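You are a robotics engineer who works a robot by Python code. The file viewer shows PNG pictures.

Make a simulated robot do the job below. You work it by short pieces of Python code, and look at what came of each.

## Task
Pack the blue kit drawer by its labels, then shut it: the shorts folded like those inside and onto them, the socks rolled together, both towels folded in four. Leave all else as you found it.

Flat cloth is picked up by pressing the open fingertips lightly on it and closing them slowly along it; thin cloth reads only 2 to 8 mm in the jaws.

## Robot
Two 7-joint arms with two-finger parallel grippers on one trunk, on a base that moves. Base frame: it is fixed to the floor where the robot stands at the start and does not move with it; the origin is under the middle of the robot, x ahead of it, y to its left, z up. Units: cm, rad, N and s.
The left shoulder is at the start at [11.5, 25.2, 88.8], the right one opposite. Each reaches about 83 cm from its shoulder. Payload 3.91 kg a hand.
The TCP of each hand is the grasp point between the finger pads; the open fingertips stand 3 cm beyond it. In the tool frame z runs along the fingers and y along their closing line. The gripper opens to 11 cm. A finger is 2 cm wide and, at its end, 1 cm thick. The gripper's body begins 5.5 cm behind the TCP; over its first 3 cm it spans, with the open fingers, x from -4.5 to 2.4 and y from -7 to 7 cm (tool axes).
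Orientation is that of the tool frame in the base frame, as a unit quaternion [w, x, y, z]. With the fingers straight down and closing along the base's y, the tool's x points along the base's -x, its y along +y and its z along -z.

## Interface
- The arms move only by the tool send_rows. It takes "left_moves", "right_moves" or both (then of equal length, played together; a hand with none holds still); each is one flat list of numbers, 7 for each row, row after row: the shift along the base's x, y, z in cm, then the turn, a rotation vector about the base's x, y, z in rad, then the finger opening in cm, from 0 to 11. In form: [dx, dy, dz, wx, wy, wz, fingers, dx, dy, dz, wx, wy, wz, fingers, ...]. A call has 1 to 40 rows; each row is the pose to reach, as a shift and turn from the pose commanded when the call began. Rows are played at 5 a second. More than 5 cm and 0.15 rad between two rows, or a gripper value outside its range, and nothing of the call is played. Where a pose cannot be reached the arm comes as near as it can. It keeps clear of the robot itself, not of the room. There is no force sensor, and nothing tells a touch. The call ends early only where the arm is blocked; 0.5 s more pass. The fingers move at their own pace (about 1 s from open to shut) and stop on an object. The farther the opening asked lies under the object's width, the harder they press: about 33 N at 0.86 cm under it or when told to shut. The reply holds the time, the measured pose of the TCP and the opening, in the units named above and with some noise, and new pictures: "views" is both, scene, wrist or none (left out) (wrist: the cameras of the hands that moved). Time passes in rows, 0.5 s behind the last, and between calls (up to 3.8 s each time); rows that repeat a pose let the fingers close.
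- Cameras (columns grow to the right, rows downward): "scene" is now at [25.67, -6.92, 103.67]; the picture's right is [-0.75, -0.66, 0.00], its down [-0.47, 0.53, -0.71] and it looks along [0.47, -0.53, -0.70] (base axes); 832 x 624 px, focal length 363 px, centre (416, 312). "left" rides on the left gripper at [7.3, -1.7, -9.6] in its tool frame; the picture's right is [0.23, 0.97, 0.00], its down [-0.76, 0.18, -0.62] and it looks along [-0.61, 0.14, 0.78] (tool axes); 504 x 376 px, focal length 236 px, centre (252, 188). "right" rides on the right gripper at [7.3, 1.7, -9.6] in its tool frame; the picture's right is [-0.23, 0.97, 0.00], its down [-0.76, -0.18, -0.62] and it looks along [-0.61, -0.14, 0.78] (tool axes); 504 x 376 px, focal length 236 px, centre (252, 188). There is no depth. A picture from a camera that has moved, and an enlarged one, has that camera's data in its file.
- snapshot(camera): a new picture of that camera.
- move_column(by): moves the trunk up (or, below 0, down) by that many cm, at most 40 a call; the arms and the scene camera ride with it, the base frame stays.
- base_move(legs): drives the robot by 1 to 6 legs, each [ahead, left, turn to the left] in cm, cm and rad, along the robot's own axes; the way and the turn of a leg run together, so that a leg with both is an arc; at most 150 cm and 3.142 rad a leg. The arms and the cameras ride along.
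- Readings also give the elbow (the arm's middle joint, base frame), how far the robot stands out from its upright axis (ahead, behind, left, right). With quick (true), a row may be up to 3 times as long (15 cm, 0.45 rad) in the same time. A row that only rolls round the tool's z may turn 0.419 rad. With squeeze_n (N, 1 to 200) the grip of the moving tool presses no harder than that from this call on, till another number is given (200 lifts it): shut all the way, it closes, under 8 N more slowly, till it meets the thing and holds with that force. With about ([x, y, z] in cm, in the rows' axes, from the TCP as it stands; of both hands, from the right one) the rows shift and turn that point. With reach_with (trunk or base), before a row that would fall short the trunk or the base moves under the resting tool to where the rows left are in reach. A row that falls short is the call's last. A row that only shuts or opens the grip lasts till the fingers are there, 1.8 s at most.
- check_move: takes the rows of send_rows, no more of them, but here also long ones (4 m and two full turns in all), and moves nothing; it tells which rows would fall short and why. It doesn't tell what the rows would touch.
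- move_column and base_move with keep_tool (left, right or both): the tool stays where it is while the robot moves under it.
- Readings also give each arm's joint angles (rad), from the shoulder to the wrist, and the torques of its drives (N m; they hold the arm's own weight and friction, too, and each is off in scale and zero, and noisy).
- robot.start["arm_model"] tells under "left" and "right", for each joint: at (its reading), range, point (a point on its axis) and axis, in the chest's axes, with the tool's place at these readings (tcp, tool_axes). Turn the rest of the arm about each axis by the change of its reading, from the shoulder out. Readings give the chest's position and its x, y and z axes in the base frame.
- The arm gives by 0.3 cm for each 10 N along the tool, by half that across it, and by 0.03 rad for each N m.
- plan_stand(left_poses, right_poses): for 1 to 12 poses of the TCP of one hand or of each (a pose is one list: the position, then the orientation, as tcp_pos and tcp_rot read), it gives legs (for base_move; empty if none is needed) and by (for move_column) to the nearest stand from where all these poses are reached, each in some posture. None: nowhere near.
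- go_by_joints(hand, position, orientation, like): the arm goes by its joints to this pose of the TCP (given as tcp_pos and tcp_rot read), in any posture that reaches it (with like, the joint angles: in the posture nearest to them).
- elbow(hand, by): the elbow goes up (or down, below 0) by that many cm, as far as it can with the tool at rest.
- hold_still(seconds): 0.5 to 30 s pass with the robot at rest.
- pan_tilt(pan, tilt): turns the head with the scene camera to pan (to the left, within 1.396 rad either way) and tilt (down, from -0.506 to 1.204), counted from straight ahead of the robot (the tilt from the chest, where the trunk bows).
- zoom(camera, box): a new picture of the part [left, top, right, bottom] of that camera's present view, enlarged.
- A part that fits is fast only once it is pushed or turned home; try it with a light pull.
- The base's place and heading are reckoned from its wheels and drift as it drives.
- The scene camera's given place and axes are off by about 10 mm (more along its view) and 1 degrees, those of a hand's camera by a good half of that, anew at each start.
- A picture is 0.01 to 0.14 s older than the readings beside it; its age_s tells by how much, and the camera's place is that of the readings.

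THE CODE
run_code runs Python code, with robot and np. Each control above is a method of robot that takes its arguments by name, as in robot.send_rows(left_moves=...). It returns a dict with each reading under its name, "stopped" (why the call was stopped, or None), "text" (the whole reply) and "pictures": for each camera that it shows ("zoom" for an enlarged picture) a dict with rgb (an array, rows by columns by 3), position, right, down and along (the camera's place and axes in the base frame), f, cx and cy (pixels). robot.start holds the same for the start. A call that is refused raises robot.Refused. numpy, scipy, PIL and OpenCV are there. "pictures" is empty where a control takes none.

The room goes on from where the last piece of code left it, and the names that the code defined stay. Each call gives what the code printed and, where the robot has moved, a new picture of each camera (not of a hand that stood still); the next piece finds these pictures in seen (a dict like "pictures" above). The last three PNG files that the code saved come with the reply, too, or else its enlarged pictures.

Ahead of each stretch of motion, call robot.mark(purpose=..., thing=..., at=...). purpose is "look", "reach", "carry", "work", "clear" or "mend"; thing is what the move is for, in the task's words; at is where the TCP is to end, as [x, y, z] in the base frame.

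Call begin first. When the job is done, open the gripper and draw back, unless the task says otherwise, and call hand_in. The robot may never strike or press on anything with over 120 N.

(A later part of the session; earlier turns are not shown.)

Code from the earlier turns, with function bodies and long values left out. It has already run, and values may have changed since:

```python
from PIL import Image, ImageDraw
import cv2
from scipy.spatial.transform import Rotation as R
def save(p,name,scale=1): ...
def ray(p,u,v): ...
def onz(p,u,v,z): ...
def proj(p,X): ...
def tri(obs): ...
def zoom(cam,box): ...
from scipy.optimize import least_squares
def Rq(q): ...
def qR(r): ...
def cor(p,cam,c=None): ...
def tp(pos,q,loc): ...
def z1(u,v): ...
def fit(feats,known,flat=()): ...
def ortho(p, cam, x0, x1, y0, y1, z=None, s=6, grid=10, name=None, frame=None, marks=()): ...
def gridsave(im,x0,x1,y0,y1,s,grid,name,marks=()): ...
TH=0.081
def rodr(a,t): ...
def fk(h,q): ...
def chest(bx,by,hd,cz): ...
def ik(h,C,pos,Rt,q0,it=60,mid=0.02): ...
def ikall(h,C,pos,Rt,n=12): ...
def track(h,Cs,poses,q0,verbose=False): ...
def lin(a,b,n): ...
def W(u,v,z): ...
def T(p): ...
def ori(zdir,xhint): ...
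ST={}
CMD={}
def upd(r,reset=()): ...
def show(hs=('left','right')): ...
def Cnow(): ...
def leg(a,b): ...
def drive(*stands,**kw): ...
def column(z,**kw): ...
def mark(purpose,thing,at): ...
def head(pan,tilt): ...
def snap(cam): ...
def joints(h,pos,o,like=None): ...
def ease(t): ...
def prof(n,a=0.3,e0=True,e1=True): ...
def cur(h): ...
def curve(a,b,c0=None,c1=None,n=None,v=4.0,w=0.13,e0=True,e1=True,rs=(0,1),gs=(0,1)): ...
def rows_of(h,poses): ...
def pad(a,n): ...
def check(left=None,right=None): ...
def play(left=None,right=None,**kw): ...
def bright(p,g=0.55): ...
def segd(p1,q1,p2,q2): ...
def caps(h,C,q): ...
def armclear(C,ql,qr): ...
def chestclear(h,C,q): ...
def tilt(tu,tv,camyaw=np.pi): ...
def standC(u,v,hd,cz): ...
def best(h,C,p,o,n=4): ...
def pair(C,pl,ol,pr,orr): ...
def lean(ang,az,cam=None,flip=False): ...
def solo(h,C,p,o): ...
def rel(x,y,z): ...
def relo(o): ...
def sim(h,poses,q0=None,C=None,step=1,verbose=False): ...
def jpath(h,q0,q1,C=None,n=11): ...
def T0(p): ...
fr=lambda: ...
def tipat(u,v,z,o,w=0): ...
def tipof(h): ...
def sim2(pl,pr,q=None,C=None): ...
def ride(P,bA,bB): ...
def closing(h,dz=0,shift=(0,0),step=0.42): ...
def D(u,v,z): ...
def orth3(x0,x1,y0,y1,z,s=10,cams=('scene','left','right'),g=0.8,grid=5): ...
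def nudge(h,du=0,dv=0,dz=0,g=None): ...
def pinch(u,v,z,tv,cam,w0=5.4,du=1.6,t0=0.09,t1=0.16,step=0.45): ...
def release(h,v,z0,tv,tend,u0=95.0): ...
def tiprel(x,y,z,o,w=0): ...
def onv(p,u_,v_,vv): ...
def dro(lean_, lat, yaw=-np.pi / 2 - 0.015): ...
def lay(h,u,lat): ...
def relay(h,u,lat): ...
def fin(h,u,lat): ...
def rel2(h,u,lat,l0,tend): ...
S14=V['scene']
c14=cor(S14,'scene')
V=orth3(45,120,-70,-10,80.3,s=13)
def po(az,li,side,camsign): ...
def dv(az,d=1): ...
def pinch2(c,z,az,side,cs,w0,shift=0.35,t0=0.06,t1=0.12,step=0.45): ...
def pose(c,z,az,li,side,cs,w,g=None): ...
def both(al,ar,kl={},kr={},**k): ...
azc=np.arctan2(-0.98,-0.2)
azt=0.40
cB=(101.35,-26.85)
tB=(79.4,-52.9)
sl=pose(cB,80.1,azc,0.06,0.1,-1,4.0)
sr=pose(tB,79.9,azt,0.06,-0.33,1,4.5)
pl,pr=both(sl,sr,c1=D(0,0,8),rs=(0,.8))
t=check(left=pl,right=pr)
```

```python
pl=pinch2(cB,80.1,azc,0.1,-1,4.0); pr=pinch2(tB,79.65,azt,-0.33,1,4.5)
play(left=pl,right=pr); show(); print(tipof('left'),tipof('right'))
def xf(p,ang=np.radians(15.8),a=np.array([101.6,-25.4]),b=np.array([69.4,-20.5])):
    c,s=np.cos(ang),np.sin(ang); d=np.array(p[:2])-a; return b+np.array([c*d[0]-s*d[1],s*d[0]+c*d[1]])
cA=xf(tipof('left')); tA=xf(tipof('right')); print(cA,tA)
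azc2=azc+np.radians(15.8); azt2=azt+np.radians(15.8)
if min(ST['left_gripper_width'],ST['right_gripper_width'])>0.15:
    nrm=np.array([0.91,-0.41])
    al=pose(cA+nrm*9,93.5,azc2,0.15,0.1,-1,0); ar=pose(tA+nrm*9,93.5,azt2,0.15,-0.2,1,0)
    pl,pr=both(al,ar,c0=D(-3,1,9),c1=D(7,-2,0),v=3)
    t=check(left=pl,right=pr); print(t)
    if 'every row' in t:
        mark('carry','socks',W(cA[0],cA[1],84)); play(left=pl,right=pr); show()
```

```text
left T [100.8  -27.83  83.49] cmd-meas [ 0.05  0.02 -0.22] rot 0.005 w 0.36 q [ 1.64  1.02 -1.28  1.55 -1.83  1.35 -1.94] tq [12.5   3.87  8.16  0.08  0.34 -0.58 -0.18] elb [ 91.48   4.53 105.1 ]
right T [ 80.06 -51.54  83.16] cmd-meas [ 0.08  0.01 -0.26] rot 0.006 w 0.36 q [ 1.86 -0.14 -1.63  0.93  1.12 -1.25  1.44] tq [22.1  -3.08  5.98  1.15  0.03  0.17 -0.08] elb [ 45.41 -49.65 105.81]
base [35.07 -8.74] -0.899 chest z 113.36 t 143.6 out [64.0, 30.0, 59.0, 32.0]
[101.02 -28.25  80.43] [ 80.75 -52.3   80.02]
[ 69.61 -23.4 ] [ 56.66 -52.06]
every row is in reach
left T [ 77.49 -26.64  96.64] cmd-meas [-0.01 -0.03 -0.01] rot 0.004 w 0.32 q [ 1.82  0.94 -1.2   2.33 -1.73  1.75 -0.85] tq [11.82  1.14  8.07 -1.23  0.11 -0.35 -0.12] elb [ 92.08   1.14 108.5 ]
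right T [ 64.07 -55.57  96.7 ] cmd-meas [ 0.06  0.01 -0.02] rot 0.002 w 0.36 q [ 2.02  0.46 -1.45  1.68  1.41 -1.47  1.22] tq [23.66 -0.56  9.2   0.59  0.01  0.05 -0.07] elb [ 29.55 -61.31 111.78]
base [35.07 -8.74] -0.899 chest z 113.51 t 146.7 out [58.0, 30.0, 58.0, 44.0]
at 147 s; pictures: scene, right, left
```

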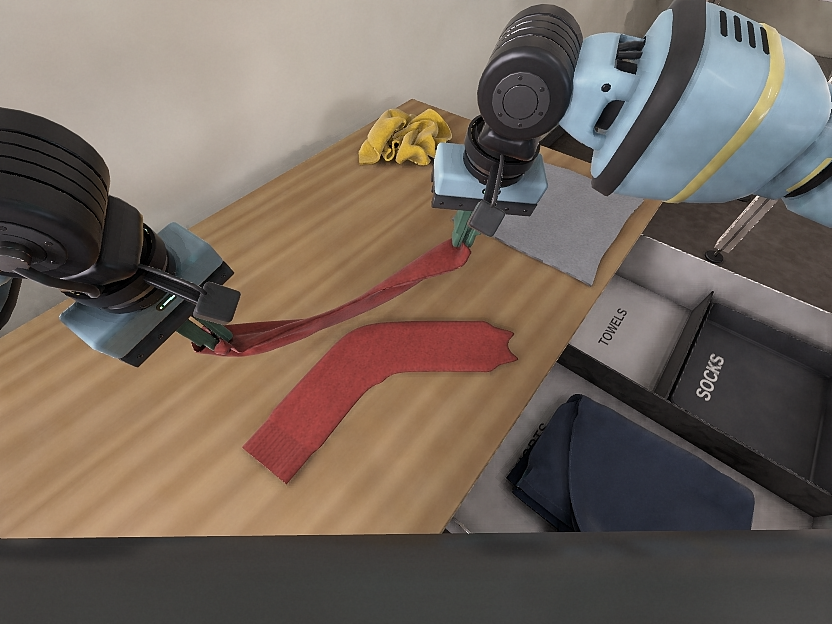

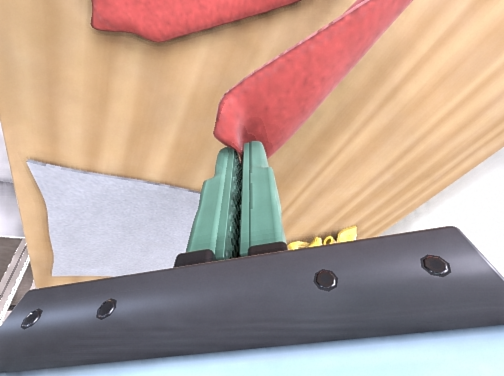

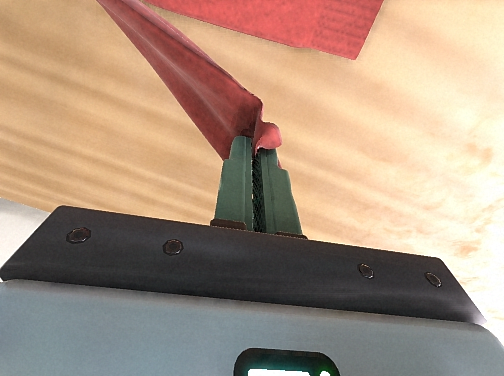

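```python
al=pose(cA+dv(azc2,-0.3),81.0,azc2,0.4,0.1,-1,2,0); ar=pose(tA+dv(azt2,-0.3),81.0,azt2,0.4,-0.2,1,2,0)
c0=D(-nrm[0]*1.5,-nrm[1]*1.5,-5); c1=D(nrm[0]*3,nrm[1]*3,4)
pl,pr=both(al,ar,c0=c0,c1=c1,v=2)
t=check(left=pl,right=pr); print(t)
if 'every row' in t:
    play(left=pl,right=pr); show(); print(tipof('left'),tipof('right'))
    V=orth3(45,90,-65,-15,80.8,s=16)
```

```text
left hand would fall short: row 6, 7, 8, 9, 10, 11 (row 6: joint 4 at its end (1 is at the shoulder); short by 1.0 cm and 0.017 rad; the last pose is in reach with the trunk moved by 5.0 cm; with reach_with the robot looks for a place from which the rows are in reach)
at 147 s; pictures: scene
```

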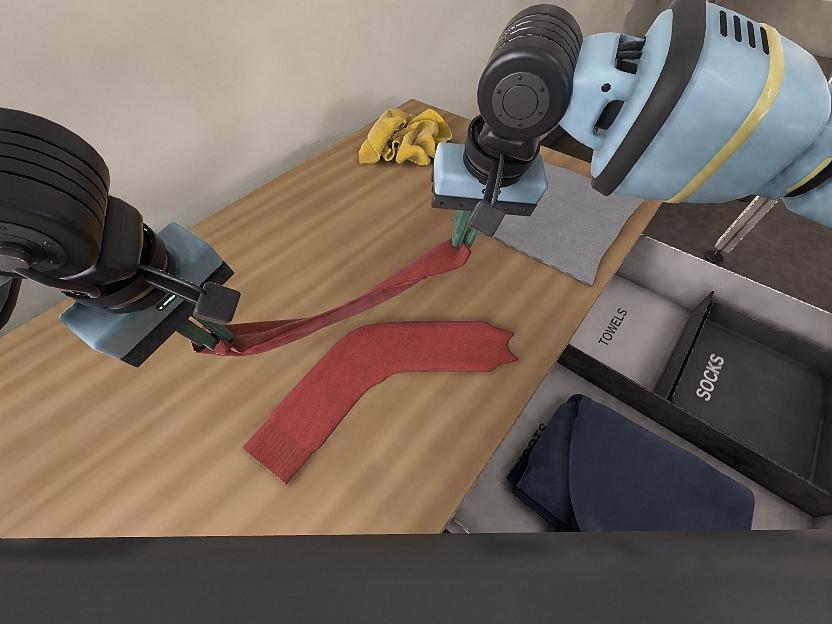

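```python
al=pose(cA+dv(azc2,-0.3),81.0,azc2,0.15,-0.25,-1,2,0)
pl,pr=both(al,ar,c0=c0,c1=c1,v=2)
t=check(left=pl,right=pr); print(t)
if 'every row' in t:
    play(left=pl,right=pr); show(); print(tipof('left'),tipof('right'))
    V=orth3(45,90,-65,-15,80.8,s=16)
```

```text
every row is in reach
left T [ 70.28 -22.57  84.33] cmd-meas [ 0.01 -0.03  0.01] rot 0.006 w 0.32 q [ 1.47  1.07 -1.31  2.41 -1.85  1.31 -0.89] tq [ 9.72  4.67  7.05  0.99  0.42 -0.53 -0.23] elb [ 90.57   7.2  102.9 ]
right T [ 55.16 -52.46  84.55] cmd-meas [ 0.01 -0.06 -0.07] rot 0.006 w 0.36 q [ 1.7   0.81 -1.49  2.05  1.2  -1.09  1.26] tq [18.55  2.16  8.38  2.19  0.01  0.24 -0.01] elb [ 17.26 -61.59 103.89]
base [35.07 -8.74] -0.899 chest z 113.41 t 149.8 out [50.0, 30.0, 60.0, 54.0]
[ 69.57 -23.08  81.21] [ 56.43 -52.21  81.65]
at 150 s; pictures: scene, right, left, o1.png, o2.png, o3.png
```

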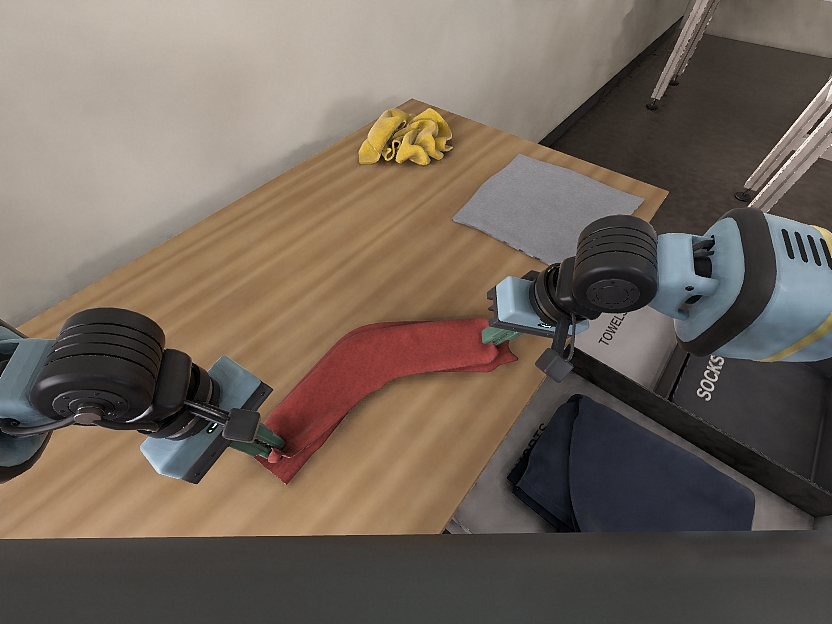

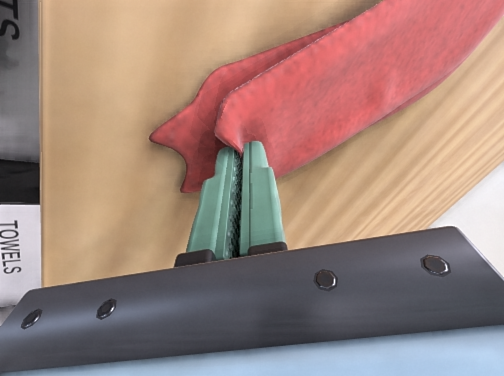

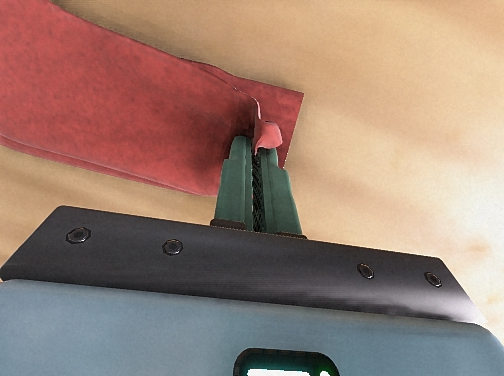

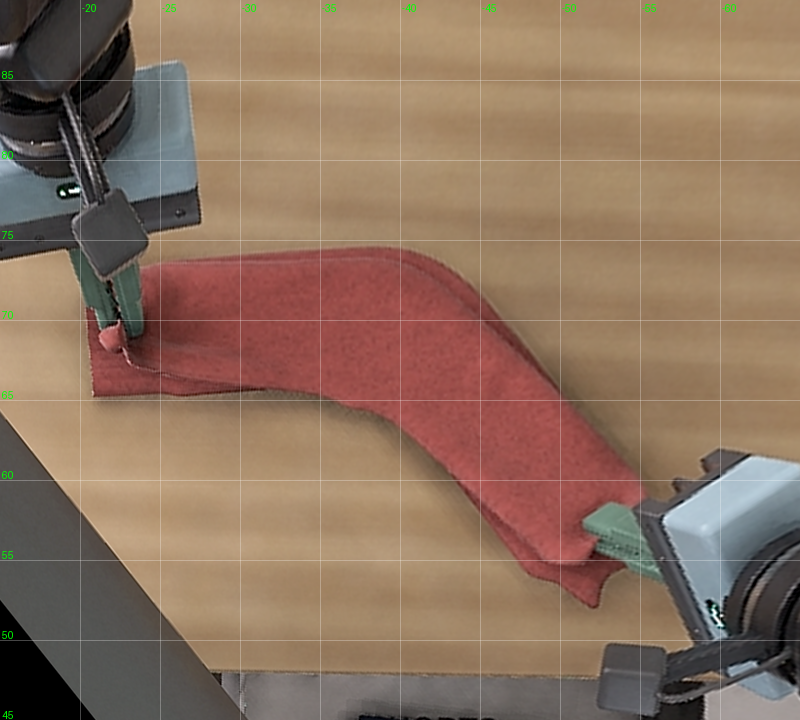

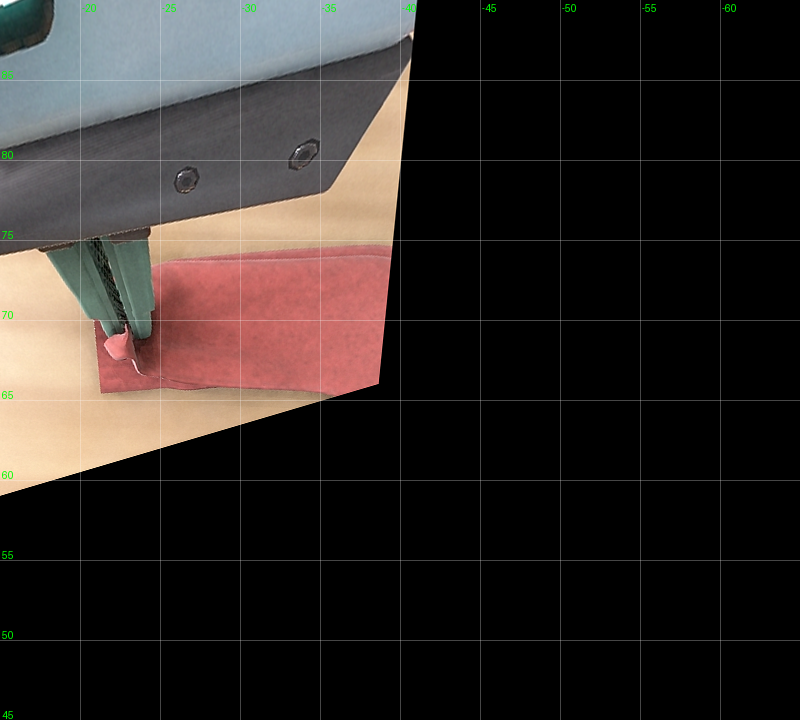

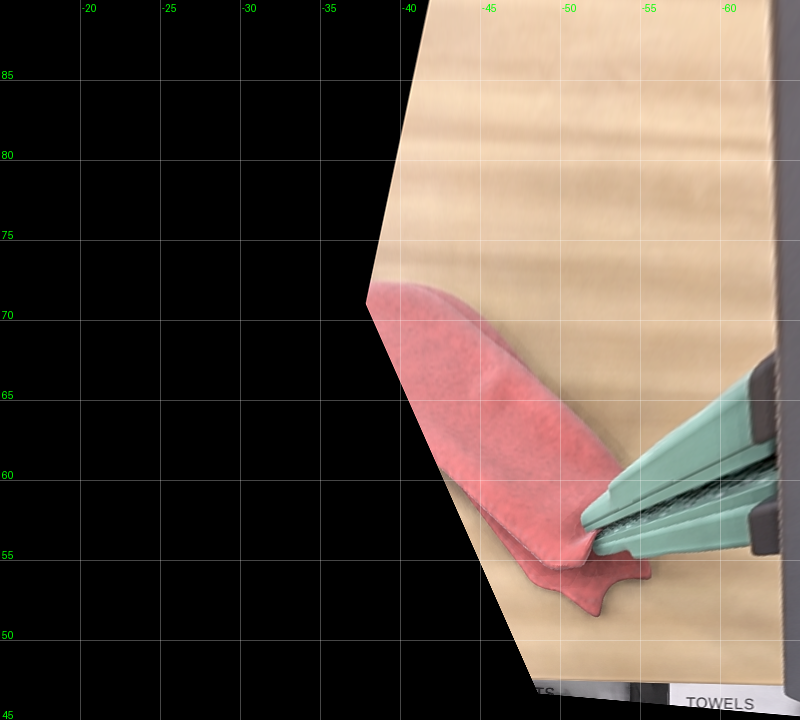

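```python
C=Cnow(); bb=ST['robot x, y, heading']; Rb=R.from_euler('z',bb[2]).as_matrix()
def torel(p): return Rb.T@(np.array(p)-[bb[0],bb[1],0])
def keyq(az,dip,eaz,eel,s):
    """forearm azimuth/dip and upper-arm azimuth/elevation in the robot's axes; s = j5+j7"""
    d=Rb@np.array([np.cos(dip)*np.cos(az),np.cos(dip)*np.sin(az),-np.sin(dip)]); e=Rb@np.array([np.cos(eel)*np.cos(eaz),np.cos(eel)*np.sin(eaz),np.sin(eel)])
    def res(x):
        t,Rm,pts,axs=fk('left',np.r_[x,0,0,0]); ee=C[1]@(pts[3]-pts[1]); return np.r_[C[1]@Rm[:,2]-d,ee/np.linalg.norm(ee)-e]
    s_=least_squares(res,[1.8,0.9,-1.2,2.0]); return np.r_[s_.x,s*2.82/5.78,0,s*2.96/5.78]
def keypose(q):
    t,Rm,pts,axs=fk('left',q); return C[1]@t+C[0],R.from_matrix(C[1]@Rm)
def rollang(o):
    M=o.as_matrix(); z=M[:,2]; h=np.cross(z,[0,0,1]); h/=np.linalg.norm(h); dn_=np.cross(z,h)
    return np.arctan2(M[:,0]@(-h),M[:,0]@dn_)  # 0: camera down; + = right-handed about the tool's z
for az,dip,eaz,eel in ((-0.9,0,0.95,-0.3),(-0.9,0,0.95,-0.1),(-0.9,0,0.95,0.1),(-0.9,0.25,0.95,0.15),(-0.9,0.5,0.95,0.4),(-0.9,0.5,0.95,0.55),(-1.0,0.5,0.85,0.45)):
    q=keyq(az,dip,eaz,eel,0); p,o=keypose(q); print((az,dip,eaz,eel),q[:4],'tcp rel',torel(p),'T',T(p),'roll at s=0: %.2f, s=1: %.2f'%(rollang(o),rollang(keypose(keyq(az,dip,eaz,eel,1))[1])))
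```

```text
(-0.9, 0, 0.95, -0.3) [ 1.52  0.97 -1.23  1.93] tcp rel [ 58.07  14.23 101.68] T [ 82.35 -45.33 101.68] roll at s=0: 1.26, s=1: 0.26
(-0.9, 0, 0.95, -0.1) [ 1.87  1.03 -1.45  1.94] tcp rel [ 58.94  15.39 108.82] T [ 83.8  -45.29 108.82] roll at s=0: 1.47, s=1: 0.47
(-0.9, 0, 0.95, 0.1) [ 2.25  1.03 -1.7   1.94] tcp rel [ 58.94  15.39 116.11] T [ 83.8  -45.29 116.11] roll at s=0: 1.67, s=1: 0.67
(-0.9, 0.25, 0.95, 0.15) [ 2.38  1.01 -2.05  1.97] tcp rel [ 57.9   16.39 105.4 ] T [ 83.93 -43.85 105.4 ] roll at s=0: 1.65, s=1: 0.65
(-0.9, 0.5, 0.95, 0.4) [ 2.79  0.9  -2.54  2.08] tcp rel [ 53.87  17.84 102.28] T [ 82.56 -39.8  102.28] roll at s=0: 1.81, s=1: 0.81
(-0.9, 0.5, 0.95, 0.55) [ 2.97  0.81 -2.6   2.13] tcp rel [ 52.56  15.72 107.12] T [ 80.08 -40.09 107.12] roll at s=0: 1.97, s=1: 0.97
(-1.0, 0.5, 0.85, 0.45) [ 2.78  0.8  -2.46  2.1 ] tcp rel [ 52.43  12.53 103.93] T [ 77.51 -41.97 103.93] roll at s=0: 1.87, s=1: 0.87
at 150 s; pictures: none, as the robot has not moved
```

```python
al=cur('left'); l1=pose(cA+dv(azc2,-1.5),81.3,azc2,0.1,-0.25,-1,3); l2=pose(cA+dv(azc2,-4.3),81.8,azc2,0.0,-0.25,-1,3)
l3=(W(80,-16,100),l2[1],6.5)
pl=curve(al,l1,n=3,e0=False,e1=False)+curve(l1,l2,n=3,e0=False,e1=False)+curve(l2,l3,c0=D(1,2,8),n=8,e0=False)
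ar=cur('right'); tt=np.array([55.55,-52.55])
r1=pose(tA+dv(azt2,-1.2)+np.array([-0.4,0.45]),81.5,azt2,0.3,-0.15,1,3.2); r2=pose(tt,81.3,azt2,0.12,-0.05,1,5.4); r3=pose(tt,79.8,azt2,0.09,0.0,1,5.4)
pr=curve(ar,r1,n=3,e0=False,e1=False)+curve(r1,r2,n=4,e0=False)+curve(r2,r3,n=3)
t=check(left=pl,right=pr); print(t)
if 'every row' in t:
    mark('reach','socks',r3[0]); play(left=pl,right=pr); show(); print(tipof('right'))
    V=orth3(45,90,-65,-15,80.8,s=16,cams=('scene',)); save(zoom('right',[100,20,400,245]),'z1.png',1.6)
```

```text
every row is in reach
left T [ 80.02 -16.02 100.05] cmd-meas [-0.02  0.02 -0.05] rot 0.007 w 6.48 q [ 1.79  1.34 -1.06  2.29 -1.21  1.7  -1.17] tq [ 8.09  3.47  7.23 -2.17  0.26 -0.55 -0.27] elb [ 90.21  13.95 111.2 ]
right T [ 55.27 -52.69  83.12] cmd-meas [ 0.07 -0.02 -0.04] rot 0.006 w 5.36 q [ 1.8   0.61 -1.57  1.85  1.36 -1.4   1.25] tq [21.01  0.75  8.57  1.6   0.04  0.08 -0.06] elb [ 24.19 -61.67 105.1 ]
base [35.07 -8.74] -0.899 chest z 113.38 t 153.3 out [52.0, 30.0, 64.0, 48.0]
[ 55.49 -52.53  80.13]
at 153 s; pictures: scene, right, left, o1.png, z1.png
```

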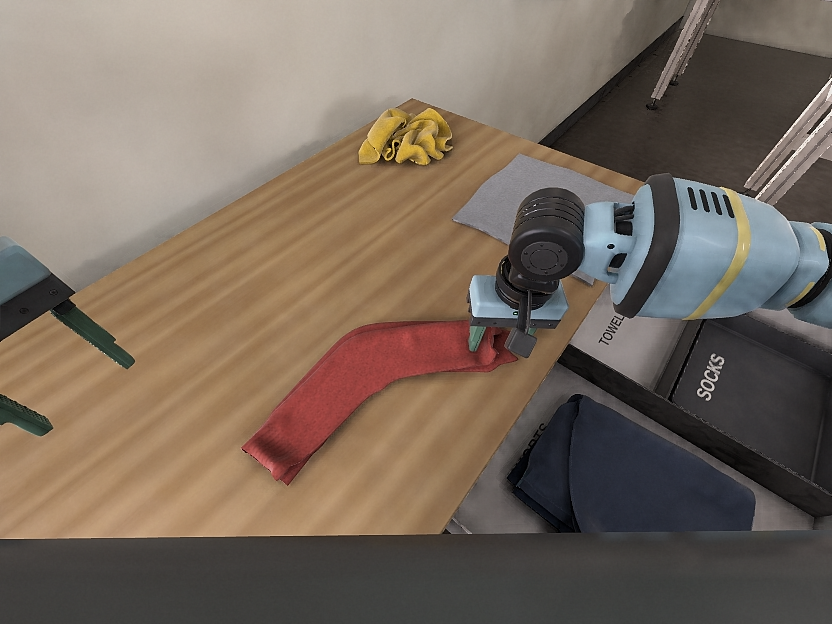

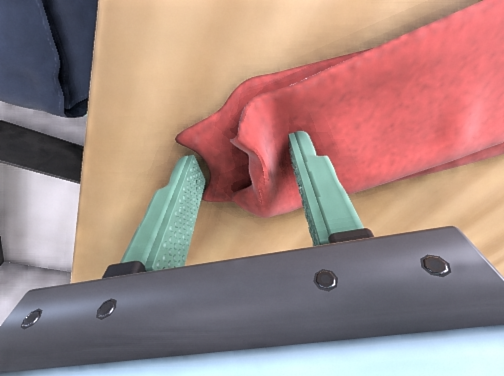

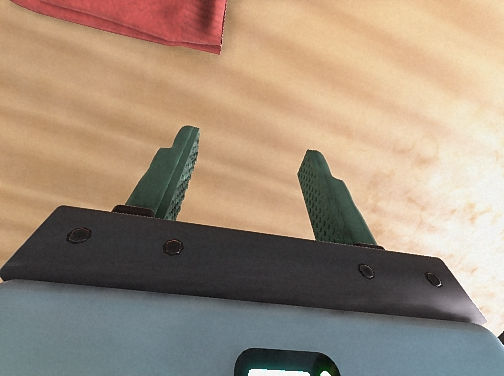

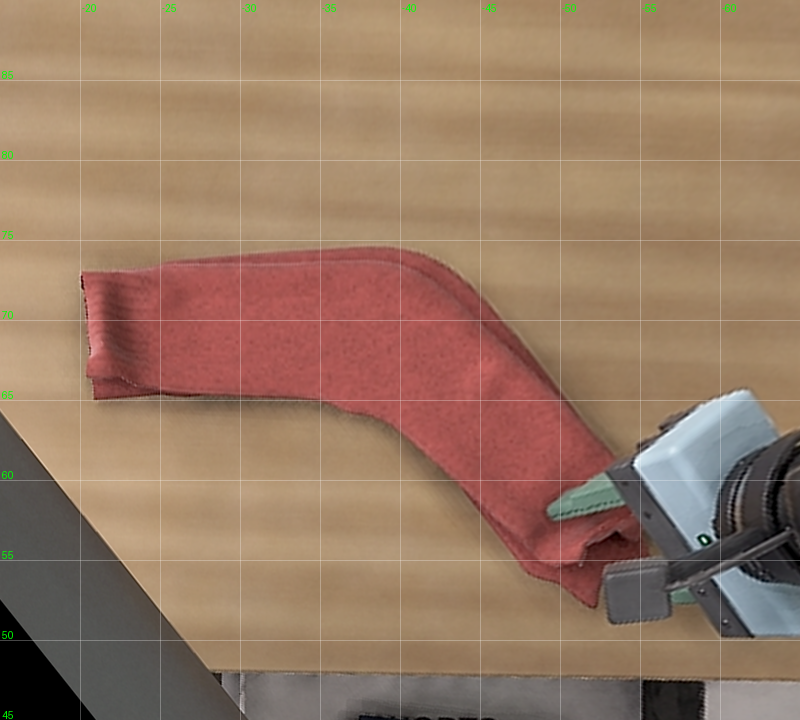

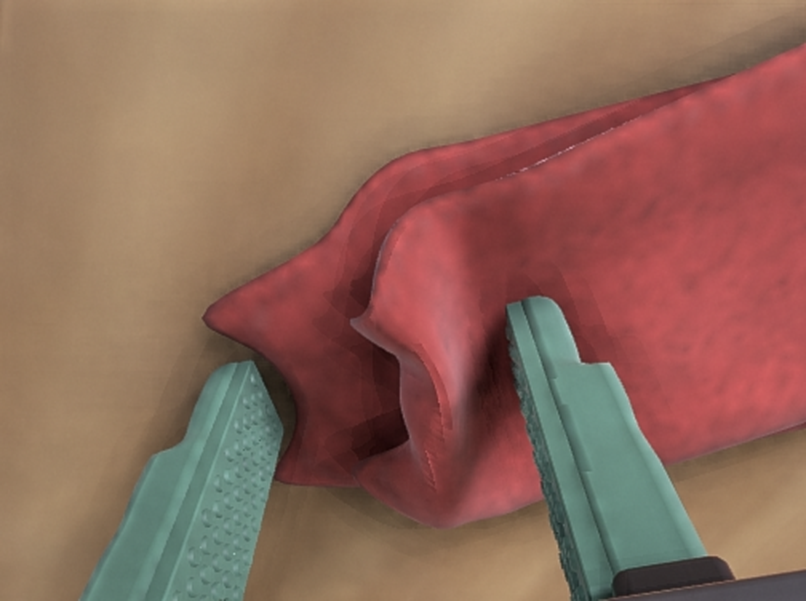

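```python
play(right=pinch2(tt,79.6,azt2,0.0,1,5.4,shift=0.3,t0=0.09,t1=0.15)); show(['right'])
save(zoom('right',[100,20,400,245]),'z1.png',1.6)
C=Cnow()
KA=(-1.05,0.0,0.8,-0.12)
r0=rollang(keypose(keyq(*KA,0))[1]); s0=r0+np.pi
qk=keyq(*KA,s0); pk,ok=keypose(qk); print(qk,r0,s0,rollang(ok),torel(pk),T(pk))
q0=np.array(ST['left_joint angles']); qr_=np.array(ST['right_joint angles'])
print(jpath('left',q0,qk)); print([round(armclear(C,q0+(qk-q0)*t,qr_),1) for t in np.linspace(0,1,11)])
dk=ok.apply([0,0,1]); azk=np.arctan2(dk[1],dk[0])-TH; print('azk',azk)
ctr=T(pk+1.25*dk)
for side in (0.0,-0.2,-0.3):
    pres=pose(ctr[:2],ctr[2]+2.2,azk+np.pi/2,0,side,1,0)
    pre=pose(ctr[:2]+dv(azk,10),ctr[2]+2.2,azk+np.pi/2,0,side,1,0)
    pr=curve(cur('right'),pre,c0=D(2,2,12),c1=D(0,0,-6),v=3.5)+curve(pre,pres,v=2.5)
    qa=sim('right',pr); print(side,[round(armclear(C,qk,x),1) for x in qa], check(right=pr))
```

```text
right T [ 56.44 -51.84  83.05] cmd-meas [ 0.02  0.02 -0.35] rot 0.005 w 0.61 q [ 1.78  0.6  -1.55  1.84  1.36 -1.36  1.25] tq [17.71 -0.52  6.47  1.49  0.07  0.15 -0.01] elb [ 24.51 -61.48 104.51]
base [35.07 -8.74] -0.899 chest z 113.38 t 155.9 out [52.0, 30.0, 64.0, 47.0]
[ 1.87  0.88 -1.47  1.94  2.24  0.    2.35] 1.4459069109686518 4.587499564558445 -3.141592628265667 [ 56.78   7.58 108.06] [ 76.34 -48.46 108.06]
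[[ 79.98 -15.99 100.05]
 [ 73.36 -17.86 102.6 ]
 [ 68.65 -19.79 107.49]
 [ 66.64 -22.36 113.47]
 [ 67.37 -25.89 118.99]
 [ 70.15 -30.39 122.64]
 [ 73.82 -35.45 123.59]
 [ 77.06 -40.4  121.73]
 [ 78.82 -44.53 117.69]
 [ 78.55 -47.28 112.68]
 [ 76.34 -48.46 108.06]]
[np.float64(33.7), np.float64(30.1), np.float64(28.3), np.float64(26.6), np.float64(26.4), np.float64(24.5), np.float64(23.0), np.float64(22.4), np.float64(21.6), np.float64(18.2), np.float64(14.6)]
azk -1.9488768596932526
right err 0.00 margin 0.16 chest 11.6 end [ 2.45 -0.24 -1.63  0.59  1.91 -1.8   1.91]
0.0 [np.float64(14.0), np.float64(13.2), np.float64(12.0), np.float64(10.0), np.float64(7.1), np.float64(4.6), np.float64(2.8), np.float64(2.2), np.float64(3.1), np.float64(4.6), np.float64(5.1), np.float64(5.1), np.float64(5.5), np.float64(5.8), np.float64(4.6), np.float64(2.4), np.float64(0.4), np.float64(-0.8), np.float64(-0.8), np.float64(-0.8)] right hand would fall short: row 18, 19 (row 18: the arm would meet the robot's body; short by 2.2 cm and 0.0 rad; the last pose is in reach with the trunk moved by 5.0 cm; with reach_with the robot looks for a place from which the rows are in reach)
right err 0.00 margin 0.07 chest 10.6 end [ 2.48 -0.33 -1.7   0.55  1.82 -1.84  1.9 ]
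-0.2 [np.float64(14.0), np.float64(13.1), np.float64(12.0), np.float64(10.0), np.float64(7.0), np.float64(4.3), np.float64(2.2), np.float64(1.2), np.float64(1.9), np.float64(3.6), np.float64(4.4), np.float64(4.9), np.float64(5.3), np.float64(5.7), np.float64(4.5), np.float64(2.3), np.float64(0.4), np.float64(-0.6), np.float64(-0.6), np.float64(-0.6)] right hand would fall short: row 16, 17, 18, 19 (row 16: the arm would meet the robot's body; short by 1.3 cm and 0.0 rad; no clear posture reaches the last pose from here; it does with the base 10.0 cm ahead and 0.0 to the left; it does with the tool turned by [0.122, -0.227, 0.035] rad about the base axes; with reach_with the robot looks for a place from which the rows are in reach)
right err 0.00 margin 0.03 chest 10.0 end [ 2.49 -0.37 -1.73  0.53  1.76 -1.87  1.9 ]
-0.3 [np.float64(14.0), np.float64(13.1), np.float64(12.0), np.float64(10.0), np.float64(7.0), np.float64(4.2), np.float64(1.9), np.float64(0.7), np.float64(1.2), np.float64(3.2), np.float64(3.8), np.float64(4.1), np.float64(4.5), np.float64(5.0), np.float64(3.9), np.float64(2.1), np.float64(0.4), np.float64(-0.9), np.float64(-1.4), np.float64(-1.4)] right hand would fall short: row 15, 16, 17, 18, 19 (row 15: the arm would meet the robot's body; short by 0.6 cm and 0.0 rad; no clear posture reaches the last pose from here; it does with the base 10.0 cm ahead and 0.0 to the left; it does with the tool turned by [0.122, -0.227, 0.052] rad about the base axes; with reach_with the robot looks for a place from which the rows are in reach)
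at 156 s; pictures: scene, right, z1.png
```

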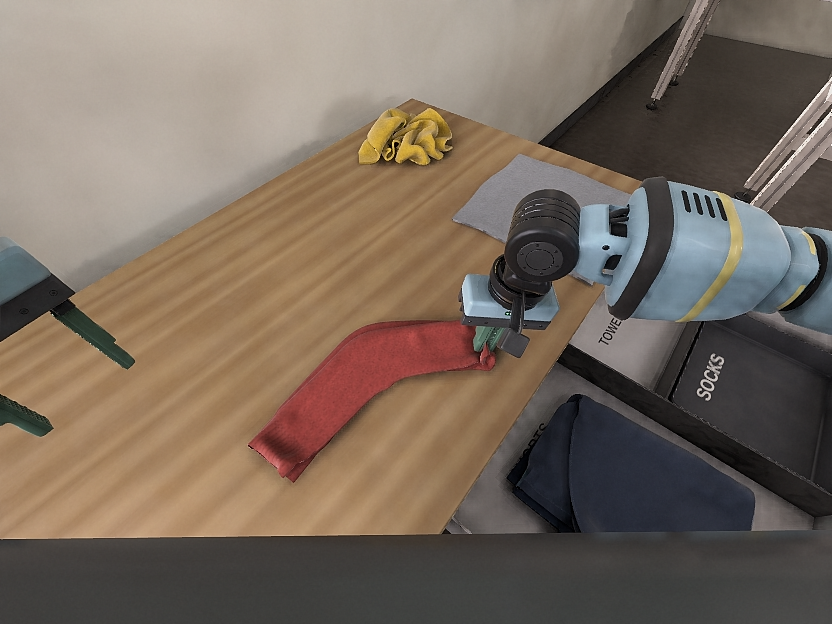

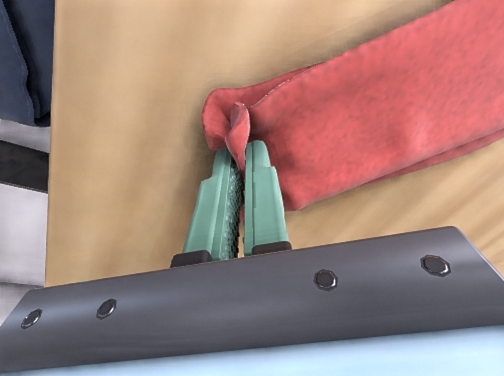

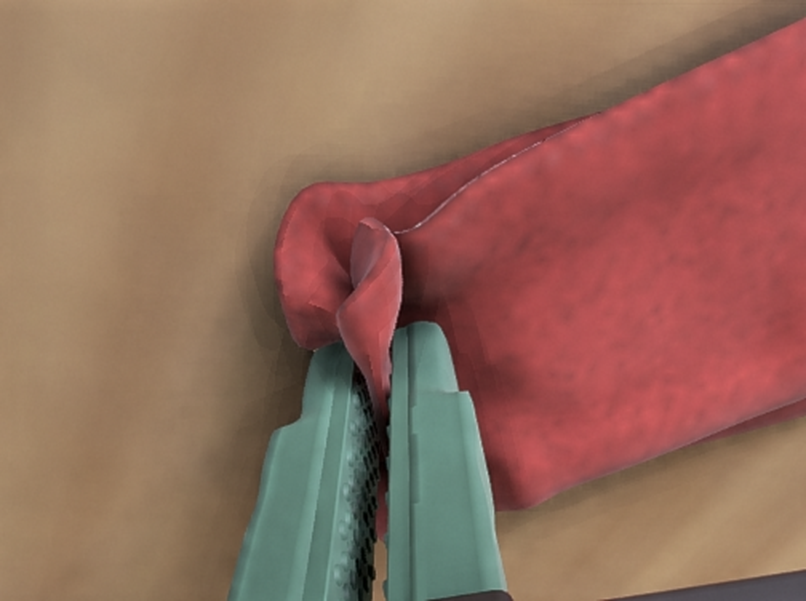

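```python
for KA in ((-1.25,0.0,0.75,-0.25),(-1.2,0.0,0.85,-0.2),(-1.3,0.0,0.8,-0.15)):
    r0=rollang(keypose(keyq(*KA,0))[1]); s0=r0+np.pi
    qk=keyq(*KA,s0); pk,ok=keypose(qk); print(KA,qk,round(r0,2),torel(pk),T(pk))
    print(' way',[round(float(armclear(C,q0+(qk-q0)*t,qr_)),1) for t in np.linspace(0,1,11)], 'chest',min(chestclear('left',C,q0+(qk-q0)*t) for t in np.linspace(0,1,11)))
    dk=ok.apply([0,0,1]); azk=np.arctan2(dk[1],dk[0])-TH
    ctr=T(pk+1.25*dk)
    for side in (0.3,):
        pres=pose(ctr[:2],ctr[2]+2.0,azk+np.pi/2,0,side,1,0)
        pre=pose(ctr[:2]+dv(azk,10),ctr[2]+2.0,azk+np.pi/2,0,side,1,0)
        pr=curve(cur('right'),pre,c0=D(0,-1,12),c1=D(-2,-2,-6),v=3.5)+curve(pre,pres,v=2.5)
        qa=sim('right',pr); print(' ',side,[round(float(armclear(C,qk,x)),1) for x in qa], check(right=pr))
```

```text
(-1.25, 0.0, 0.75, -0.25) [ 1.71  0.81 -1.45  2.08  2.17  0.    2.27] 1.3 [ 48.46   1.22 103.36] [ 66.18 -45.9  103.36]
 way [33.7, 30.1, 28.2, 26.6, 24.1, 21.6, 19.9, 18.9, 14.4, 9.3, 4.6] chest 6.8913810853689625
right err 0.00 margin 0.45 chest 17.9 end [ 2.35  0.35 -1.55  1.53  2.03 -1.47  2.46]
  0.3 [4.5, 4.6, 4.5, 3.3, 3.0, 3.7, 5.0, 5.9, 7.1, 6.6, 6.4, 6.2, 6.1, 4.9, 2.6, 0.6, -0.7, -0.7, -0.7] every row is in reach
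(-1.2, 0.0, 0.85, -0.2) [ 1.74  0.91 -1.44  2.13  2.19  0.    2.3 ] 1.35 [ 48.7    4.75 105.13] [ 69.1  -43.9  105.13]
 way [33.7, 30.3, 28.7, 27.3, 25.3, 23.2, 21.8, 21.3, 17.3, 12.7, 8.4] chest 6.4604005785413605
right err 0.00 margin 0.42 chest 16.9 end [ 2.36  0.23 -1.52  1.4   2.04 -1.52  2.42]
  0.3 [8.2, 8.1, 7.8, 6.5, 5.8, 5.8, 6.4, 6.6, 7.6, 7.0, 6.5, 6.2, 6.1, 4.9, 2.6, 0.6, -0.7, -0.7, -0.7] every row is in reach
(-1.3, 0.0, 0.8, -0.15) [ 1.83  0.87 -1.5   2.18  2.21  0.    2.32] 1.4 [ 45.52   2.01 106.93] [ 64.97 -43.11 106.93]
 way [33.7, 30.3, 28.7, 27.0, 24.7, 22.5, 21.2, 20.6, 15.9, 10.6, 6.0] chest 5.5841222727632385
right err 0.00 margin 0.41 chest 17.6 end [ 2.44  0.36 -1.54  1.61  2.1  -1.46  2.59]
  0.3 [5.9, 5.7, 5.6, 6.0, 5.8, 4.7, 4.2, 4.5, 5.7, 7.4, 6.7, 6.4, 6.2, 6.1, 5.2, 3.4, 1.6, 0.0, -0.7, -0.7, -0.7] every row is in reach
at 156 s; pictures: scene
```

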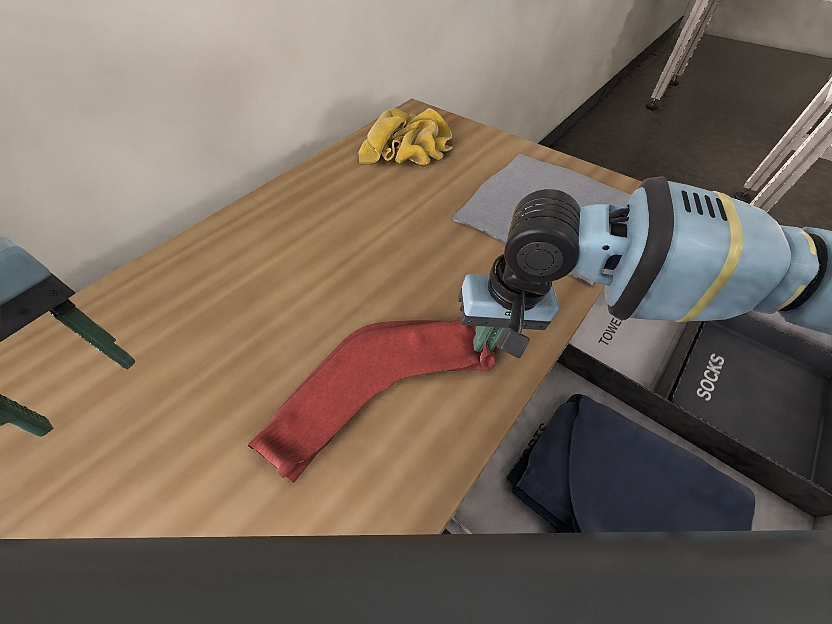

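```python
KA=(-1.2,0.0,0.85,-0.2); r0=rollang(keypose(keyq(*KA,0))[1]); s0=r0+np.pi
qk=keyq(*KA,s0); pk,ok=keypose(qk)
mark('reach','socks',pk); joints('left',pk,ok,qk); show(['left'])
pk,ok=CMD['left']; dk=ok.apply([0,0,1]); azk=np.arctan2(dk[1],dk[0])-TH; ctr=T(pk+1.25*dk)
pre=pose(ctr[:2]+dv(azk,9.5),ctr[2]+2.0,azk+np.pi/2,0,0.3,1,0)
pr=curve(cur('right'),pre,c0=D(1,0,12),c1=D(-2,-2,-6),v=3)
t=check(right=pr); print(t)
if 'every row' in t:
    mark('carry','socks',pre[0]); play(right=pr); show(); print(tipof('right'))
    save(snap('left'),'z1.png',1.6)
```

```text
left T [ 69.06 -43.88 105.17] cmd-meas [0. 0. 0.] rot 0.0 w 6.48 q [ 1.73  0.91 -1.44  2.13  2.2   0.01  2.29] tq [13.34  1.36  8.58  0.66  0.21  0.46 -0.14] elb [ 91.65   0.6  105.81]
base [35.07 -8.74] -0.899 chest z 113.54 t 161.4 out [54.0, 30.0, 57.0, 47.0]
every row is in reach
left T [ 69.09 -43.9  105.12] cmd-meas [-0.04  0.02  0.05] rot 0.003 w 6.48 q [ 1.74  0.91 -1.44  2.13  2.19  0.01  2.29] tq [13.33  1.71  8.59 -0.1   0.17  0.29 -0.17] elb [ 91.65   0.6  105.81]
right T [ 63.24 -53.95 110.4 ] cmd-meas [-0.01 -0.   -0.06] rot 0.004 w 0.58 q [ 2.19  0.39 -1.28  1.4   1.88 -1.73  2.31] tq [24.96  0.15  8.35  0.38  0.25  0.14 -0.04] elb [ 31.55 -60.13 117.69]
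base [35.07 -8.74] -0.899 chest z 113.5 t 164.4 out [60.0, 30.0, 57.0, 42.0]
[ 63.69 -53.18 107.24]
at 165 s; pictures: scene, right, left, z1.png
```

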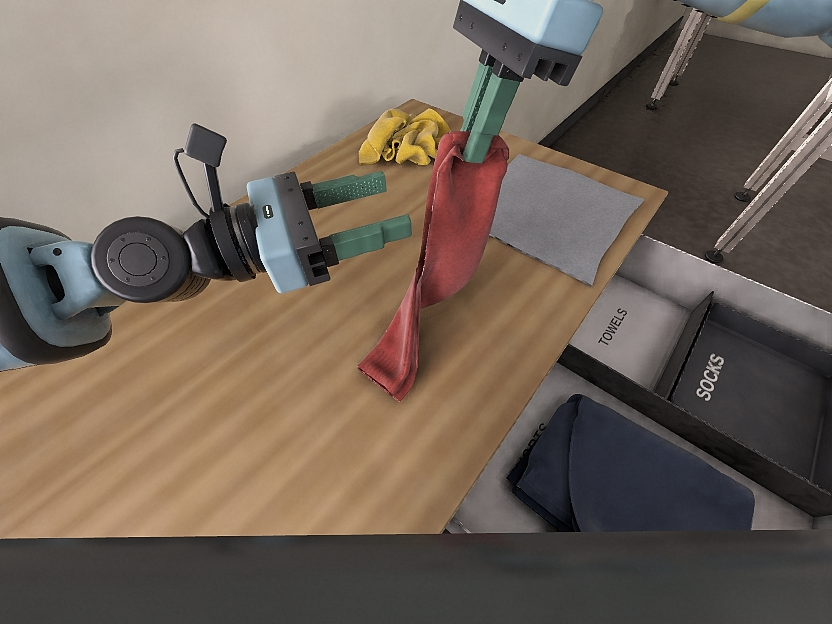

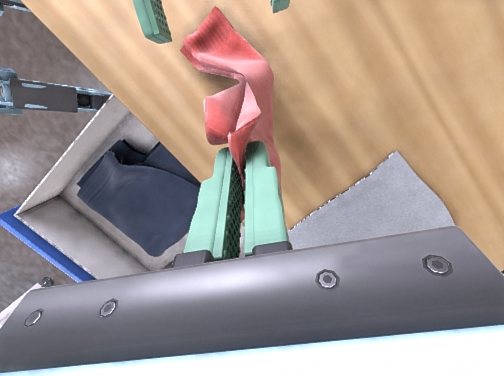

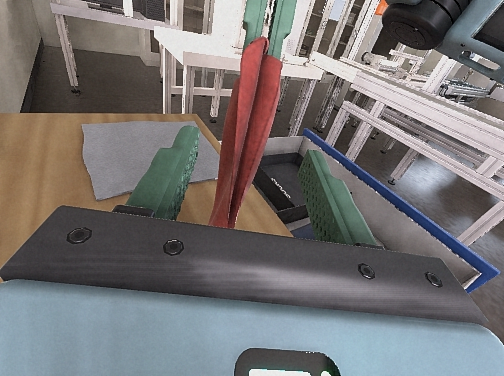

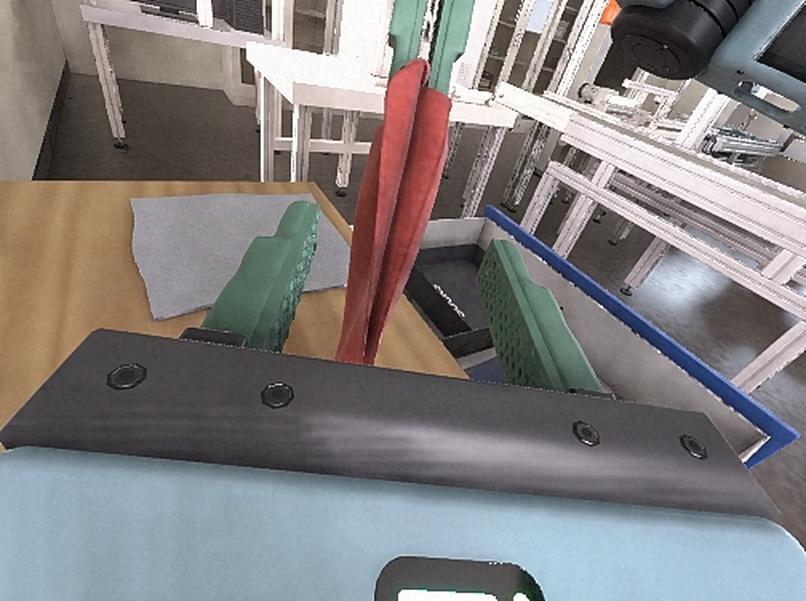

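```python
def keyview(p,cam,name,s=22,a0=-16,a1=22,b0=-28,b1=12,off=0,g=0.8):
    """picture in the upright plane through the left fingers' axis: a along the axis from the fingertip, b across (up)"""
    pk_=np.array(ST['left_tcp_pos']); dk_=Rq(ST['left_tcp_rot']).apply([0,0,1]); n_=np.cross(dk_,[0,0,1]); n_/=np.linalg.norm(n_); up_=np.cross(n_,dk_)
    A,B=np.meshgrid(a0+(np.arange(int((a1-a0)*s))+.5)/s,b1-(np.arange(int((b1-b0)*s))+.5)/s)
    P=(pk_+3*dk_+off*n_+A[...,None]*dk_+B[...,None]*up_).reshape(-1,3)
    uv=proj(cor(p,cam),P).reshape(A.shape+(2,)).astype(np.float32)-.5
    I=Image.fromarray(cv2.remap(bright(p,g)['rgb'],uv[...,0],uv[...,1],cv2.INTER_CUBIC)); d=ImageDraw.Draw(I,'RGBA')
    for a in range(int(np.ceil(a0/2)*2),a1,2): d.line([((a-a0)*s,0),((a-a0)*s,I.height)],fill=(255,255,255,110 if a==0 else 45)); d.text(((a-a0)*s+2,2),str(a),fill=(0,255,0,255))
    for b in range(int(np.ceil(b0/2)*2),b1,2): d.line([(0,(b1-b)*s),(I.width,(b1-b)*s)],fill=(255,255,255,110 if b==0 else 45)); d.text((2,(b1-b)*s),str(b),fill=(0,255,0,255))
    I.save(name)
Z=zoom('scene',[220,80,660,410]); keyview(Z,'scene','k1.png'); save(zoom('scene',[380,100,580,330]),'z1.png')
```

```text
at 165 s; pictures: k1.png, z1.png
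```

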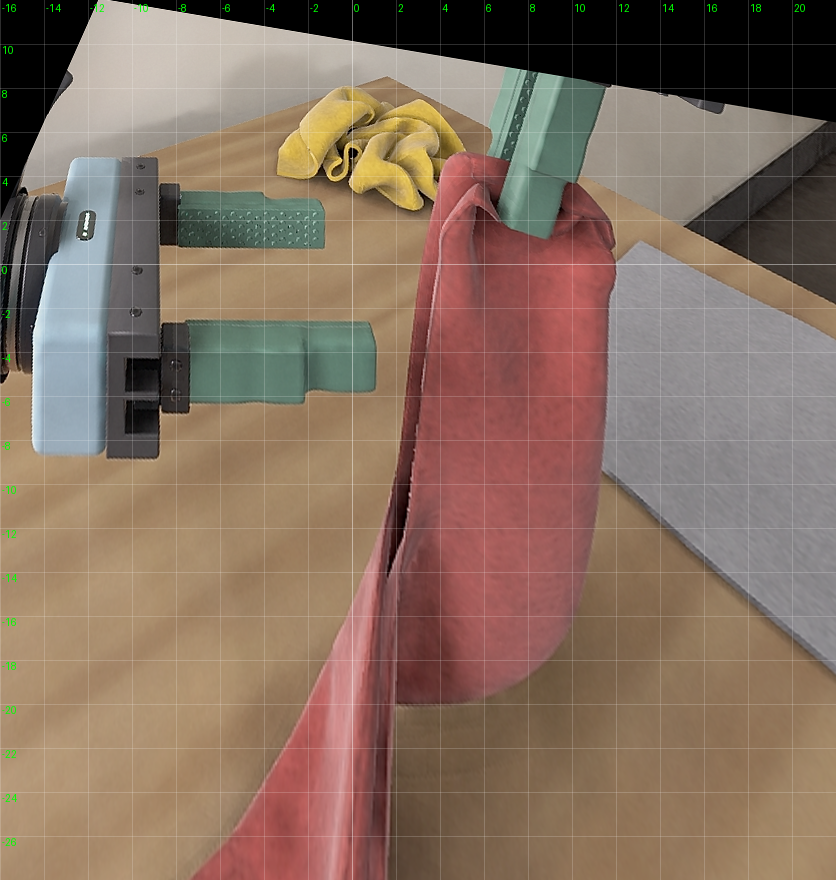

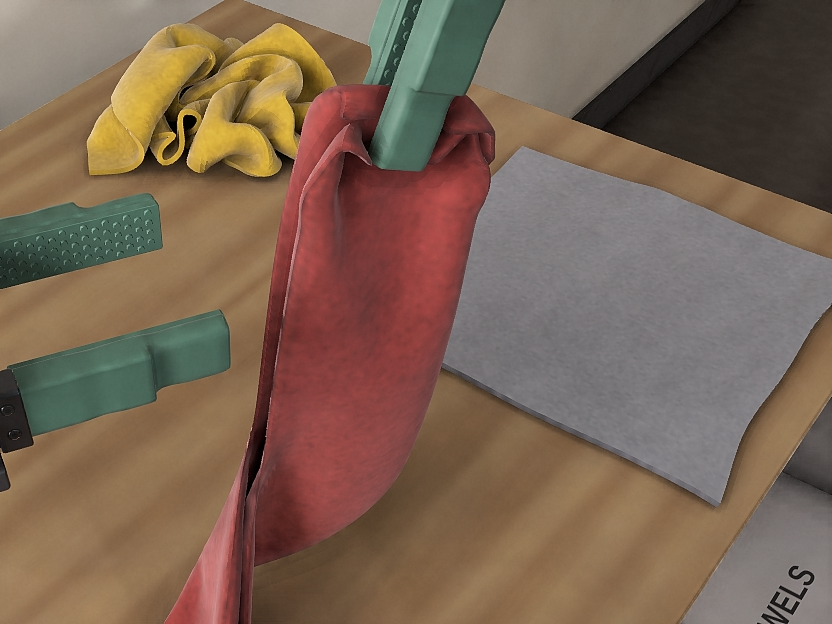

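```python
pres=pose(ctr[:2]+dv(azk,-0.1),ctr[2]+2.1,azk+np.pi/2,0,0.18,1,0)
pr=curve(cur('right'),pres,v=2.2); t=check(right=pr); print(t)
if 'every row' in t:
    play(right=pr); show()
    Z=zoom('scene',[200,80,640,410]); keyview(Z,'scene','k1.png')
```

```text
every row is in reach
left T [ 69.12 -43.89 105.15] cmd-meas [-0.06  0.    0.02] rot 0.003 w 6.48 q [ 1.74  0.92 -1.44  2.13  2.2   0.01  2.29] tq [12.94  1.48  9.49  0.89  0.1   0.32 -0.18] elb [ 91.64   0.49 105.82]
right T [ 68.17 -45.36 110.44] cmd-meas [ 0.04  0.03 -0.03] rot 0.004 w 0.58 q [ 2.27  0.16 -1.35  1.38  1.84 -1.71  2.49] tq [24.12  1.41  8.51  0.18  0.11  0.15  0.  ] elb [ 37.99 -56.28 120.1 ]
base [35.07 -8.74] -0.899 chest z 113.42 t 166.3 out [56.0, 30.0, 57.0, 34.0]
at 167 s; pictures: scene, right, k1.png
```

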